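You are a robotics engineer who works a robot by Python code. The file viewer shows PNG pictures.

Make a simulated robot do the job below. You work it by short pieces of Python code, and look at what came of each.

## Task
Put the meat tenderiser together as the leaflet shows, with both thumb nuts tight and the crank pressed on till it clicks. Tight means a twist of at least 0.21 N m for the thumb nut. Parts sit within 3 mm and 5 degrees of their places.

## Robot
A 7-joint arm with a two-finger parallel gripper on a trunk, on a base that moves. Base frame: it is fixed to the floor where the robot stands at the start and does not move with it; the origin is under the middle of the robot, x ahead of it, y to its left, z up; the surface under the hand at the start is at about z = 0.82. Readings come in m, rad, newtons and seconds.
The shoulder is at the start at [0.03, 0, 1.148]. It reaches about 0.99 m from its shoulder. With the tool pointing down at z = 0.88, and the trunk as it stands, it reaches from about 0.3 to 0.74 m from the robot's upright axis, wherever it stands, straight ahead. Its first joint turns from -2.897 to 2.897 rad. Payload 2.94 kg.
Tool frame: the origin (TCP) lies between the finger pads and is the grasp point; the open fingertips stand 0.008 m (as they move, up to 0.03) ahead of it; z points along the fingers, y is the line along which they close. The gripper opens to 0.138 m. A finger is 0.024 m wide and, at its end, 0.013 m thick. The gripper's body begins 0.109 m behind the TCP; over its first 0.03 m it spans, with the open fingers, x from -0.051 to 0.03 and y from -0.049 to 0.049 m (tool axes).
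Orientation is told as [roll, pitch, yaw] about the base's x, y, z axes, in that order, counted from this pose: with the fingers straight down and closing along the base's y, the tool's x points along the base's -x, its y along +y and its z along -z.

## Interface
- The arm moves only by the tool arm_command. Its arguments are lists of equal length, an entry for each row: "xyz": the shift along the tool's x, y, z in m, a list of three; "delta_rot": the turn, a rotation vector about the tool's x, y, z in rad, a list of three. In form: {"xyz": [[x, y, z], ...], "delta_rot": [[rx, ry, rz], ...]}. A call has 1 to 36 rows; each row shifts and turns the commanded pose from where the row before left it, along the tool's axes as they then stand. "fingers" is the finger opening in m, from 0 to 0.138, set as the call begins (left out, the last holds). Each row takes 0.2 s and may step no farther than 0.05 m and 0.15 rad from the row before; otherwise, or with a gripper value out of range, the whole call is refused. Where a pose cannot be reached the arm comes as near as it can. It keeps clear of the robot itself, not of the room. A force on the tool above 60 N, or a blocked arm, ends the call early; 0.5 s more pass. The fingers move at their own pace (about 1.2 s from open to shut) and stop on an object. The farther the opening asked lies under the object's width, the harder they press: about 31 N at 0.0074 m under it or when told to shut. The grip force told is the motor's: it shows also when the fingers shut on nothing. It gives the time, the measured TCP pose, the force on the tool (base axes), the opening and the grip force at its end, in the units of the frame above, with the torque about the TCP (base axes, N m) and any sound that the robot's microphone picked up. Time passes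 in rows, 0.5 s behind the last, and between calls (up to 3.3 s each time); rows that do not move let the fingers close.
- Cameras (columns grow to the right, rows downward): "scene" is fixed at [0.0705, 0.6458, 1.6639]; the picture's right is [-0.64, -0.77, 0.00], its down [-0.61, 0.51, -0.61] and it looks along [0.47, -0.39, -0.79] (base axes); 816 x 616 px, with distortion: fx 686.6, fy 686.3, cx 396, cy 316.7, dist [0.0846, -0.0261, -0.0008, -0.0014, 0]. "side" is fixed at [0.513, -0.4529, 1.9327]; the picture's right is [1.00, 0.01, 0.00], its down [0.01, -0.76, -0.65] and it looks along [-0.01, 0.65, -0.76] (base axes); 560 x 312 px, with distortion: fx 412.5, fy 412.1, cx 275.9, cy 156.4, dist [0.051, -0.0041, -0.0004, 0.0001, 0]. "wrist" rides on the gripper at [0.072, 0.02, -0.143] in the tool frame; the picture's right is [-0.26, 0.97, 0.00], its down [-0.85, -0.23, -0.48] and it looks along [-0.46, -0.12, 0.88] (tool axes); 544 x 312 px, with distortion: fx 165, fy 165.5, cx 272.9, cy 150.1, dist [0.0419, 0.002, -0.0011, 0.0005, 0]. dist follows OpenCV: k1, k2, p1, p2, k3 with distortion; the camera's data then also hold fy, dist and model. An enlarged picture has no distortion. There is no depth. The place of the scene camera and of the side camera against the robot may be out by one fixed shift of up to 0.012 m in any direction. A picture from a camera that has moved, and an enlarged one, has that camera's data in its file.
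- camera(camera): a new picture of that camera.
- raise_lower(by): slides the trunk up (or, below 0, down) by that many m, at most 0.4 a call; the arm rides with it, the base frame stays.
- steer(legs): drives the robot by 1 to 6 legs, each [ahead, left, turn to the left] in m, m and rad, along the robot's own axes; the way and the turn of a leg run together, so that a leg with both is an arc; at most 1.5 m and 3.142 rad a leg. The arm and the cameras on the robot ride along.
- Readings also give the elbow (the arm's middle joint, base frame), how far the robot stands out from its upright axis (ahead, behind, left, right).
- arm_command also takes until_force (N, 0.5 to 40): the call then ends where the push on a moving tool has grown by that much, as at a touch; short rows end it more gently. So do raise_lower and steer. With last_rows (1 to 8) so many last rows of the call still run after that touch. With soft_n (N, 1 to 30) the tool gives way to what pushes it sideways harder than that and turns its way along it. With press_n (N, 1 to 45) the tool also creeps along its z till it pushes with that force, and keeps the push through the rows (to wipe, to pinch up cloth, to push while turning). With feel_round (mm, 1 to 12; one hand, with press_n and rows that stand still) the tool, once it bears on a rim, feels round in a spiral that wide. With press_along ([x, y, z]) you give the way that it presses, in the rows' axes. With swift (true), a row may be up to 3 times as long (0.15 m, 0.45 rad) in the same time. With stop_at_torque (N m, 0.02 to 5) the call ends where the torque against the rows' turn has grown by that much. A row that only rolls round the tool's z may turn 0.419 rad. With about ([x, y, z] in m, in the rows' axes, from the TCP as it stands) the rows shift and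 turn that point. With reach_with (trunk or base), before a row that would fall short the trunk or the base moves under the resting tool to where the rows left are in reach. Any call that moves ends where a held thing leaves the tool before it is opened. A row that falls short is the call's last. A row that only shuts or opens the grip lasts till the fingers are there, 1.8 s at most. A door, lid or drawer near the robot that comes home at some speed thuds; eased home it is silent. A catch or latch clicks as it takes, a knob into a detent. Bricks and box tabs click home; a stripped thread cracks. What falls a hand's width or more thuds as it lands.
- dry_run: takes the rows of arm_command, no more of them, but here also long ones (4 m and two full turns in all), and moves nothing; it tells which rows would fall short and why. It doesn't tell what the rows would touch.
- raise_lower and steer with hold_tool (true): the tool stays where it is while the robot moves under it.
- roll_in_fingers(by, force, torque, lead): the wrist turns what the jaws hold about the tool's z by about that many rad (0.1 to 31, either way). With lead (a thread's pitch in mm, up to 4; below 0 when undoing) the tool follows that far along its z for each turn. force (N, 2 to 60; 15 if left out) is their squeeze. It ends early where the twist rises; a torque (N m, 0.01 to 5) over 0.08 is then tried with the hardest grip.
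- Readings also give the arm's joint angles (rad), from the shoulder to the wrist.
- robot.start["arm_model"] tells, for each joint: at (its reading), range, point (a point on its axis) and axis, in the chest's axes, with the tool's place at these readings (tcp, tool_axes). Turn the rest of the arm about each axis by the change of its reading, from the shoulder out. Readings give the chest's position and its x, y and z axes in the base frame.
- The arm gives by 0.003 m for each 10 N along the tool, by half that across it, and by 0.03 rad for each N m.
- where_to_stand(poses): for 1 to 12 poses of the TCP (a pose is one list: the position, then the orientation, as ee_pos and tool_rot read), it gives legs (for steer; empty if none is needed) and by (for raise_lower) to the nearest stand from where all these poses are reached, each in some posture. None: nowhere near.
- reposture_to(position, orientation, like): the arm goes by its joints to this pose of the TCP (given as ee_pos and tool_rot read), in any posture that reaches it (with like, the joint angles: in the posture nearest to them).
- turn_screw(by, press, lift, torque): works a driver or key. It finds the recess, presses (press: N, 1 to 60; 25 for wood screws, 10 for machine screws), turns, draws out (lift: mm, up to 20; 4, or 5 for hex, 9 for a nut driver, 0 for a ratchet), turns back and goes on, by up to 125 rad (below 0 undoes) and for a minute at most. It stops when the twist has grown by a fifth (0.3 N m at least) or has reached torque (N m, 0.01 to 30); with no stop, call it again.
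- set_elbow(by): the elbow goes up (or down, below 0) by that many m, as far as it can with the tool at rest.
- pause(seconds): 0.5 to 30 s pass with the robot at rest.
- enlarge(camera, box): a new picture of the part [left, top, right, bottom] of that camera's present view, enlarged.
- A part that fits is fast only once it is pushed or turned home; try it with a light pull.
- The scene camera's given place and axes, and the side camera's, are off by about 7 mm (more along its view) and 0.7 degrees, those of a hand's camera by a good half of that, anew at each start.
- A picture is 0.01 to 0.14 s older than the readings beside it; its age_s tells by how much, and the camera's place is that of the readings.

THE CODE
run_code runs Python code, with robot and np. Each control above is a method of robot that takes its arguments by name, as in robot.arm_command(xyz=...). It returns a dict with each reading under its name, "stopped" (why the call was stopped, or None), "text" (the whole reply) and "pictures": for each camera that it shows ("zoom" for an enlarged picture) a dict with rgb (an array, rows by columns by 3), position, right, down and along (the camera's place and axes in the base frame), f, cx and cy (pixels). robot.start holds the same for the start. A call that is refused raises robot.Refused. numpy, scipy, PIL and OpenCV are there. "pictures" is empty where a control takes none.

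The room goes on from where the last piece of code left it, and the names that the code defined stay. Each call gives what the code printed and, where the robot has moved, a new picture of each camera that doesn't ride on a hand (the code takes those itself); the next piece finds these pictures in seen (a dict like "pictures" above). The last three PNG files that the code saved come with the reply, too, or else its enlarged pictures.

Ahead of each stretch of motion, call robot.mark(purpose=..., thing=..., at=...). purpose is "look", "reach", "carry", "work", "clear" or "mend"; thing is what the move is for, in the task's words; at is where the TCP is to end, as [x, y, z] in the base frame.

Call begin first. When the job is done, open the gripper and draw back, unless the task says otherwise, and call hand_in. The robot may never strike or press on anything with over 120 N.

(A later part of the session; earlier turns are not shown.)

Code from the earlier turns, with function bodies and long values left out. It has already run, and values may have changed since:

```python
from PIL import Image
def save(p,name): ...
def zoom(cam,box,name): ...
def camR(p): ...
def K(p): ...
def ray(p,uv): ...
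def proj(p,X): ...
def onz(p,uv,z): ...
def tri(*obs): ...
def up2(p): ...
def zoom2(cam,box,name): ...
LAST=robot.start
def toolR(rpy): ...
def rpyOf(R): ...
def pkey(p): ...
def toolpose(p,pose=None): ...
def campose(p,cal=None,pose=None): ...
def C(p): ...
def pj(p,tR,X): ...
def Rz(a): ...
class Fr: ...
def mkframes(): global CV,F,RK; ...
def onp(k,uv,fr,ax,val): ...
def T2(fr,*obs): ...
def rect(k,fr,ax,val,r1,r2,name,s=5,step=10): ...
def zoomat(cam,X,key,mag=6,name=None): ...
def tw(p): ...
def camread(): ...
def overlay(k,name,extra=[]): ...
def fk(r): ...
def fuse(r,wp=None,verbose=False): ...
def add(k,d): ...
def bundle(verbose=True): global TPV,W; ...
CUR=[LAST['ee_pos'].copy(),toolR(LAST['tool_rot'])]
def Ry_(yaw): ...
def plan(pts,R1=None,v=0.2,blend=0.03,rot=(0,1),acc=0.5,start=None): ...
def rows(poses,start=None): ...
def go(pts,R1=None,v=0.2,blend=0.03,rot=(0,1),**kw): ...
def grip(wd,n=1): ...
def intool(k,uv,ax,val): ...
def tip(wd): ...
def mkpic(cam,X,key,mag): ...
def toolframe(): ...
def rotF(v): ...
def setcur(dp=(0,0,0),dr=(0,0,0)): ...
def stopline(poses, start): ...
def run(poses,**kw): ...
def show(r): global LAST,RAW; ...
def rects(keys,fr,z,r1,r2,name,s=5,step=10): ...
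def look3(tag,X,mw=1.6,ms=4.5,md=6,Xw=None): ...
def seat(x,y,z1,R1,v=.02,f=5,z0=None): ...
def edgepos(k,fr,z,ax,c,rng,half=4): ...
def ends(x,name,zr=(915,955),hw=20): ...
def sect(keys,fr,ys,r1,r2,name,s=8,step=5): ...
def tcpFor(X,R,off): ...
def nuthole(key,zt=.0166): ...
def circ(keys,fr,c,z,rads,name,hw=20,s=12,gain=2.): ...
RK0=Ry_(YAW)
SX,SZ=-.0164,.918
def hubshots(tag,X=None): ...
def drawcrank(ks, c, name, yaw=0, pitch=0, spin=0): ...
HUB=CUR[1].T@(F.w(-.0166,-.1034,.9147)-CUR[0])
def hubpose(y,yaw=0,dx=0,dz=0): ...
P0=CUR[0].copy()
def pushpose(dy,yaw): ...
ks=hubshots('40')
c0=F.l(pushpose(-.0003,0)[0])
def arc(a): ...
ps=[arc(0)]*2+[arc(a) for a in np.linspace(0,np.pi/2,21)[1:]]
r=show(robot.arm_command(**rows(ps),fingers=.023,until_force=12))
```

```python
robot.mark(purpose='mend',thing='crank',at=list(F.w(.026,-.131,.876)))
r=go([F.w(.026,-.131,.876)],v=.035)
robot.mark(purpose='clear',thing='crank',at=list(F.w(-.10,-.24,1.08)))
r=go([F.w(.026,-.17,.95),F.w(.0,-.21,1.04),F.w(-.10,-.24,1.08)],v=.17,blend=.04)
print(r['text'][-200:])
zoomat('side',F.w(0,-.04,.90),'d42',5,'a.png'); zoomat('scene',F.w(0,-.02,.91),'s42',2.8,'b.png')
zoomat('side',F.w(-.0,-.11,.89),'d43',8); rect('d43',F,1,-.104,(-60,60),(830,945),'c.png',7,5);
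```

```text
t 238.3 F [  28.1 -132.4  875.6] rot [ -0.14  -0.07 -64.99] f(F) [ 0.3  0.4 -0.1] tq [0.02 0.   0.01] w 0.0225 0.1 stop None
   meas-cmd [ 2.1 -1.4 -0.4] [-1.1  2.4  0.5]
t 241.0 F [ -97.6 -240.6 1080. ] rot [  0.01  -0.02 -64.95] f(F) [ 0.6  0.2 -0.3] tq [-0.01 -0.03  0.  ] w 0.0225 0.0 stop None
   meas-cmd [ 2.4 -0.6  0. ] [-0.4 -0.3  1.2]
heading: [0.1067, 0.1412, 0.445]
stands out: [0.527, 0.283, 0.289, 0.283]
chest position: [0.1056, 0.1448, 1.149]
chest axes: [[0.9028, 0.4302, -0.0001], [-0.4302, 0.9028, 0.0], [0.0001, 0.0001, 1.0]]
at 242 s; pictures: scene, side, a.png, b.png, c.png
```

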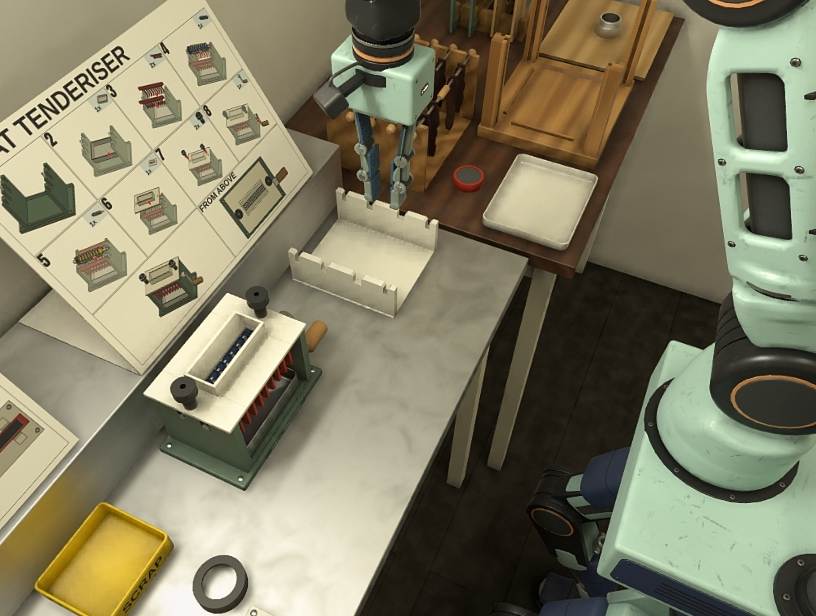

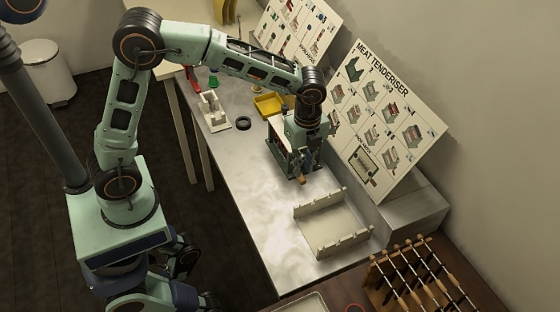

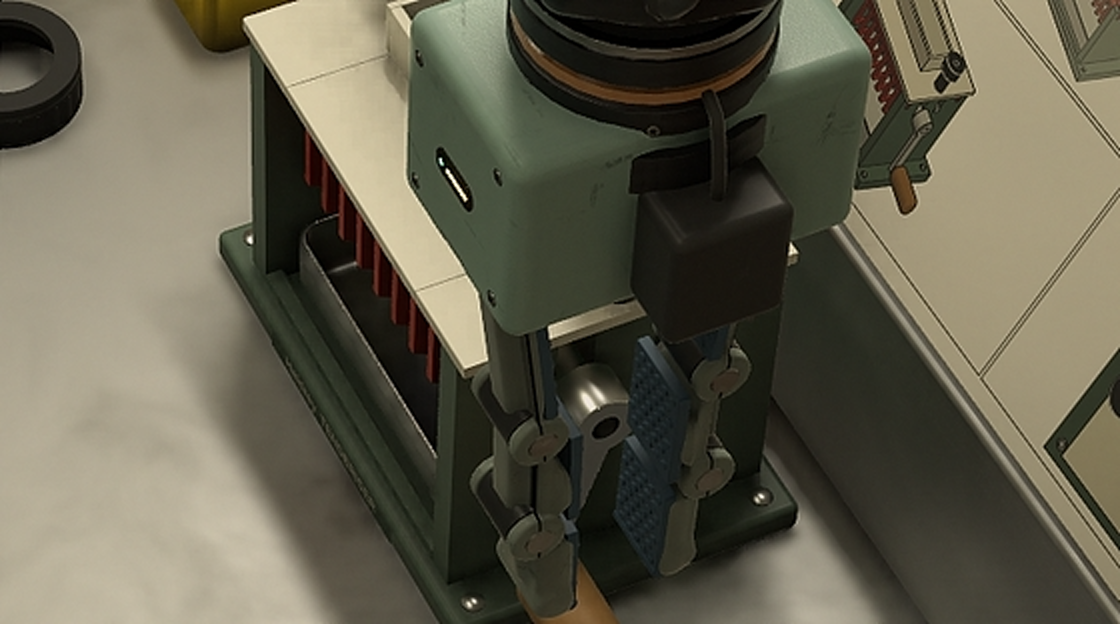

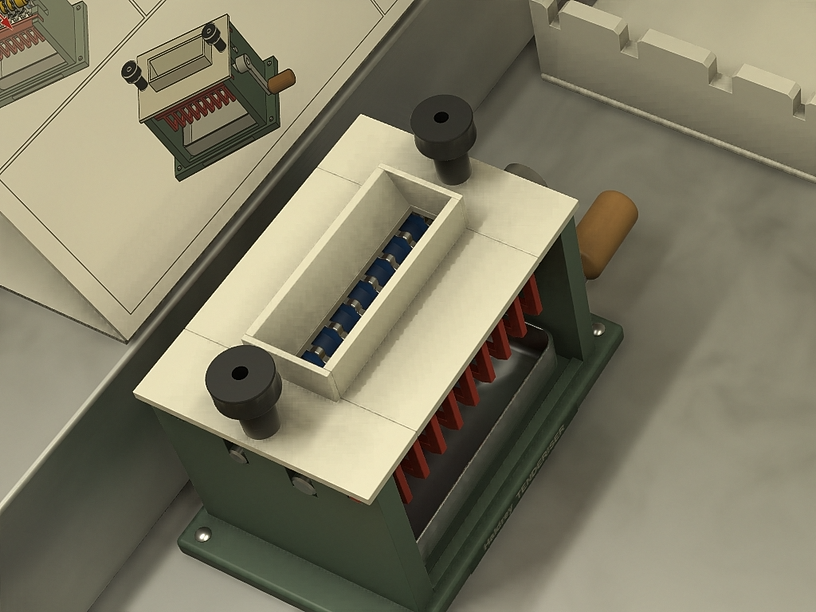

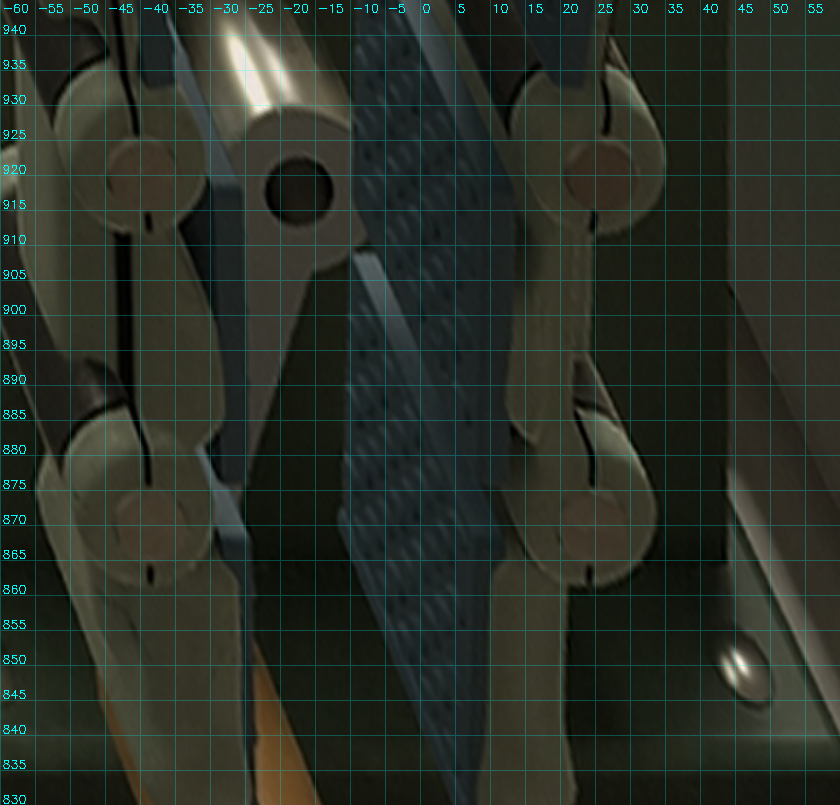

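```python
setcur((1.5,-.6,0))
robot.mark(purpose='mend',thing='crank',at=list(F.w(-.0085,-.132,.879)))
r=go([F.w(-.037,-.14,.96),F.w(-.037,-.132,.88)],v=.17,blend=.04,fingers=.040)
r=go([F.w(-.0085,-.132,.879)],v=.025)
zoomat('side',F.w(-.0,-.11,.88),'d44',8); rect('d44',F,1,-.104,(-60,60),(800,945),'a.png',6,5);
```

```text
t 243.7 F [ -36.1 -133.2  878.6] rot [ -0.05  -0.07 -64.9 ] f(F) [-0.1 -0.2  0.4] tq [-0.04 -0.03 -0.01] w 0.0393 0.0 stop None
   meas-cmd [ 0.9 -1.2 -1.4] [-1.2  0.9  2. ]
t 245.3 F [  -8.1 -132.4  879. ] rot [ -0.03  -0.09 -64.95] f(F) [-0.3 -0.4 -0.1] tq [-0.02  0.02  0.04] w 0.0393 0.4 stop None
   meas-cmd [ 0.4 -0.4  0. ] [-1.5  0.5  1. ]
at 245 s; pictures: scene, side, a.png
```

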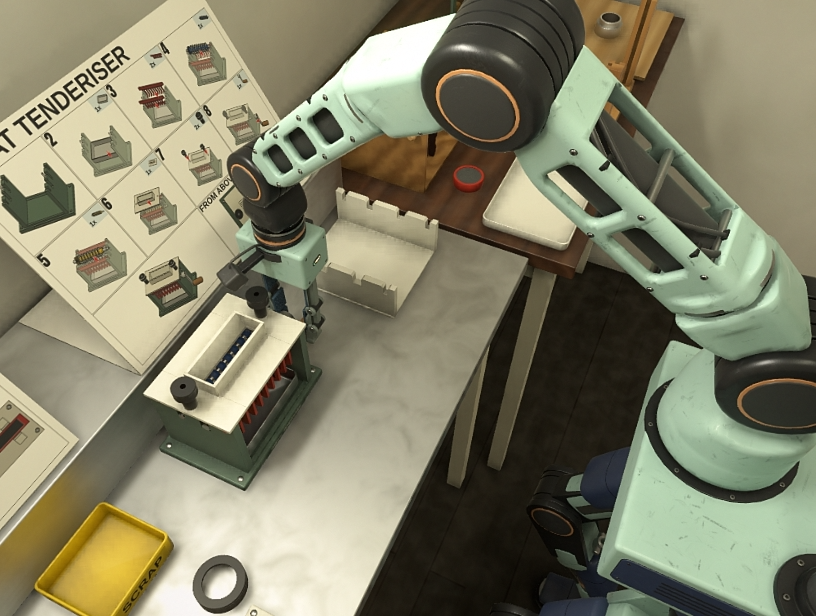

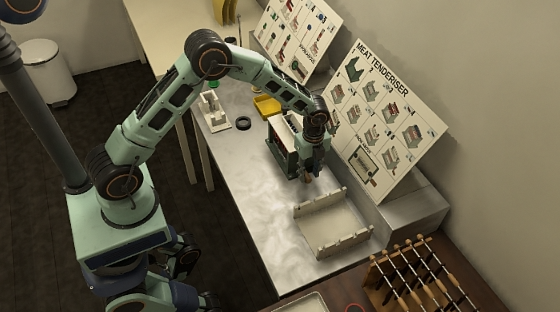

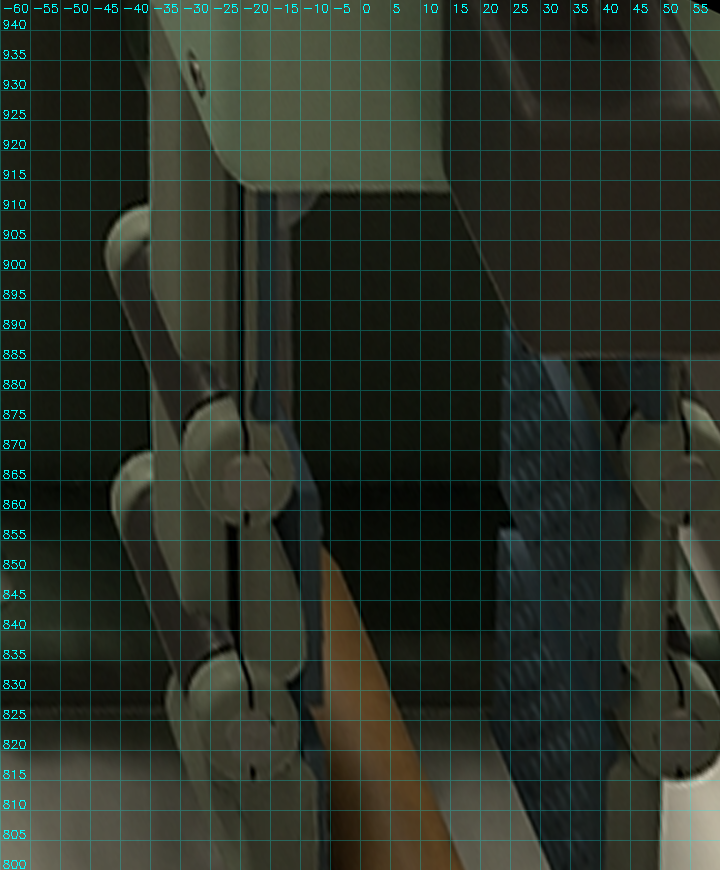

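```python
robot.mark(purpose='clear',thing='crank',at=list(F.w(-.19,-.20,1.08)))
r=go([F.w(-.017,-.145,.93),F.w(-.05,-.19,1.03),F.w(-.19,-.20,1.08)],v=.17,blend=.04,fingers=.06)
zoomat('side',F.w(0,-.03,.905),'d45',3.4,'a.png'); zoomat('scene',F.w(0,-.02,.91),'s45',2.8,'b.png')
zoomat('side',F.w(0,-.10,.90),'d46',5.5); zoomat('scene',F.w(0,.08,.93),'s46',6)
Image.fromarray(np.hstack([rect('d46',F,1,-.104,(-60,40),(830,960),None,5,10),rect('d46',F,1,-.0807,(-65,65),(870,1000),None,5,10),rect('s46',F,1,.0807,(-65,65),(870,1000),None,5,10)])).save('c.png')
print(edgepos('s45',F,.8556,0,-49,(-40,30)),edgepos('s45',F,.8556,1,-66,(-42,-36)))
```

```text
t 247.9 F [-189.9 -199.8 1080.4] rot [  0.09  -0.03 -64.95] f(F) [0.2 0.1 0.2] tq [-0.01  0.    0.  ] w 0.0597 0.0 stop None
   meas-cmd [0.1 0.2 0.4] [-0.6 -1.6  1.1]
-48.5 -65.7
at 248 s; pictures: scene, side, a.png, b.png, c.png
```

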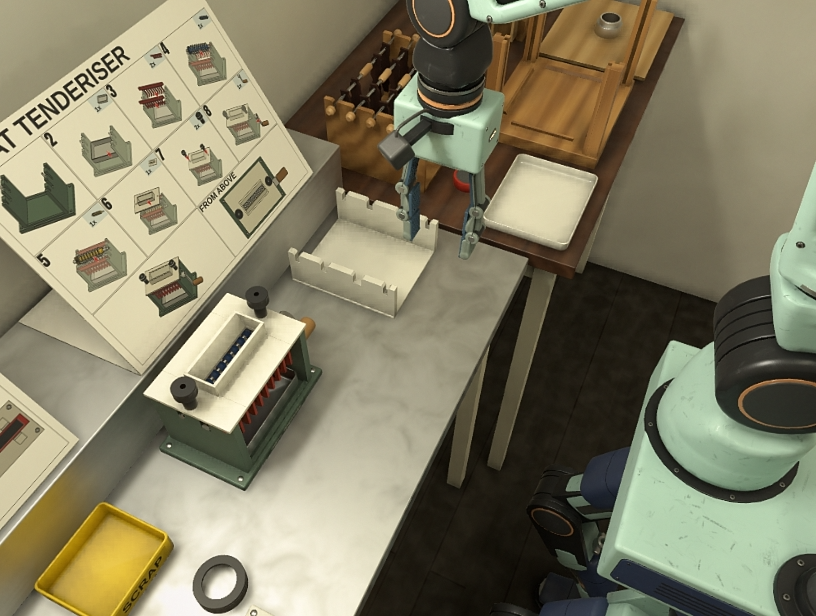

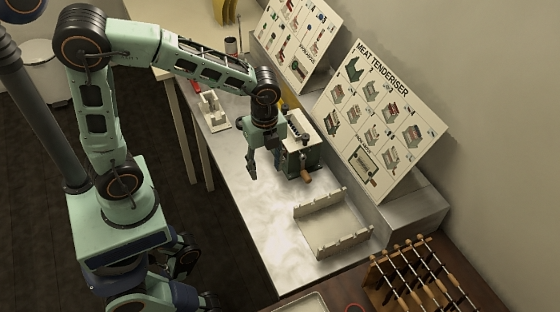

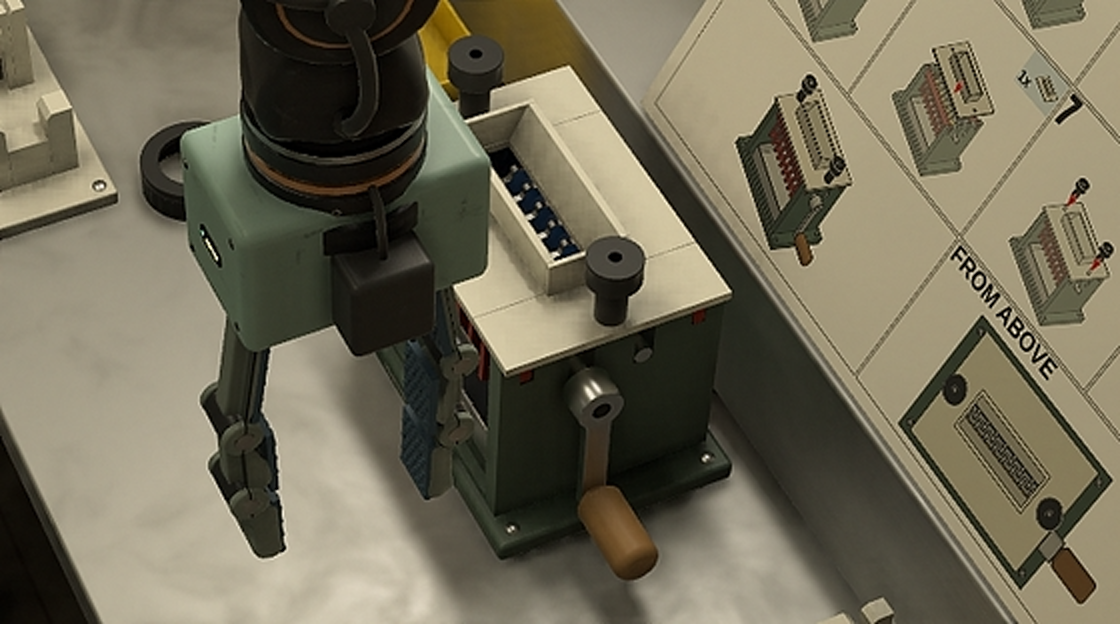

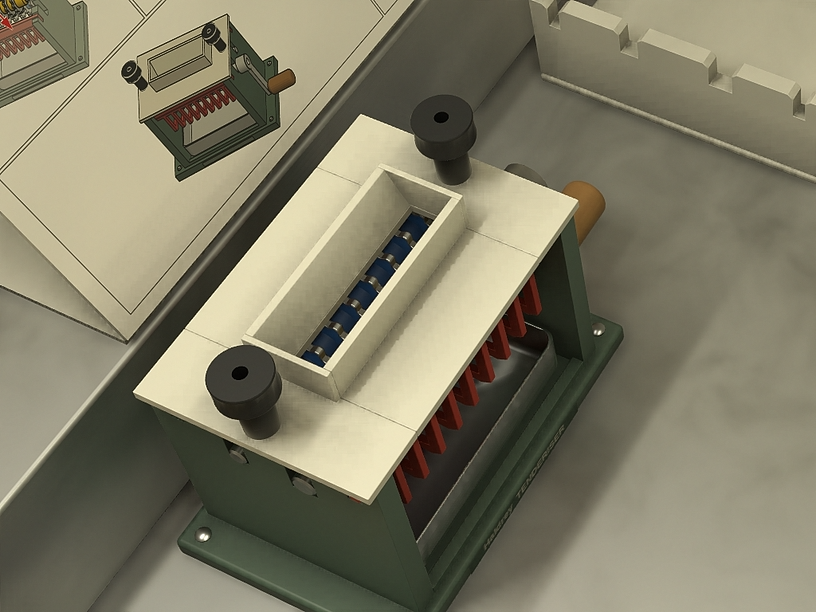

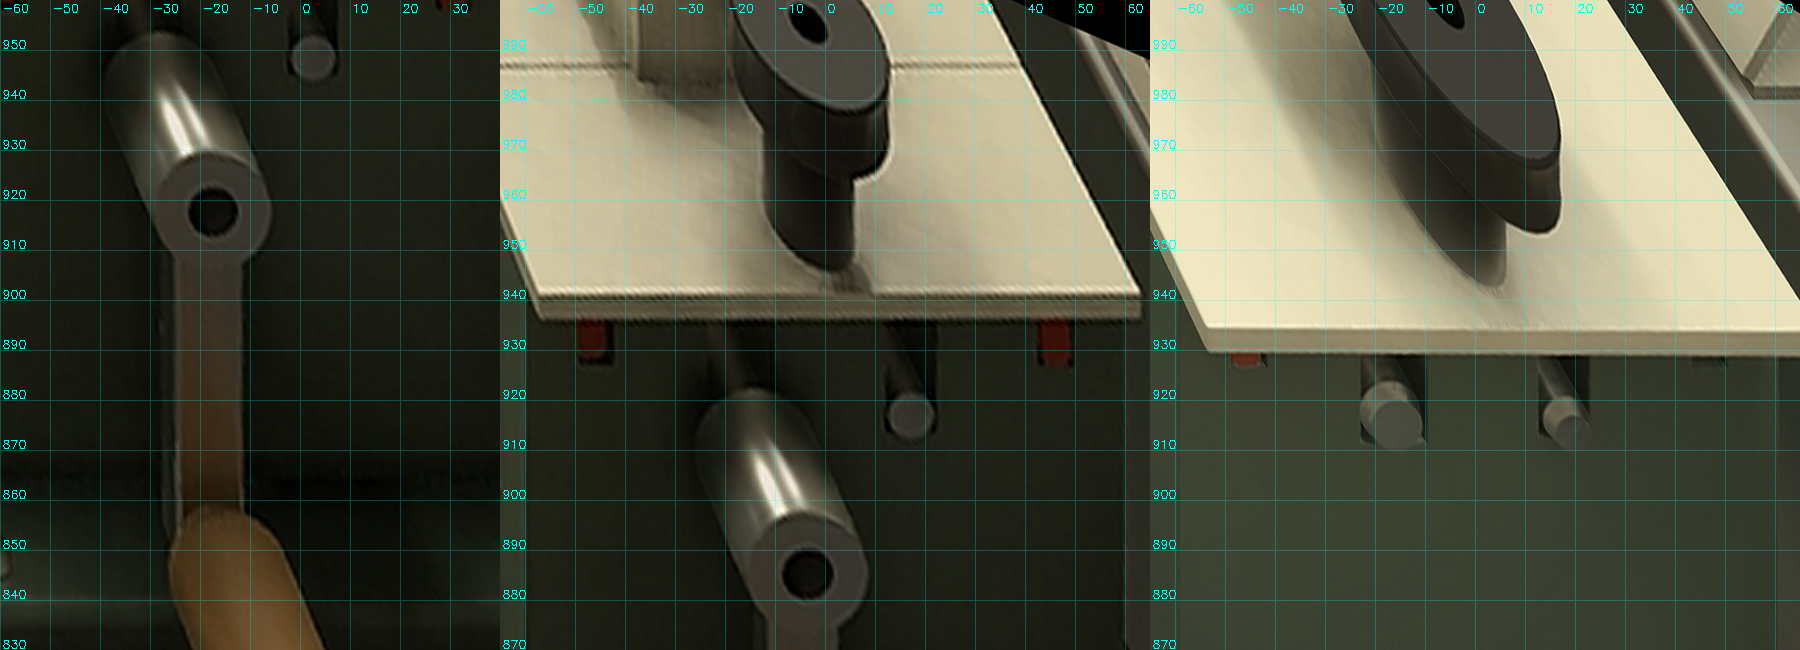

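Request:
hand_in()

```text
Handed in.
```

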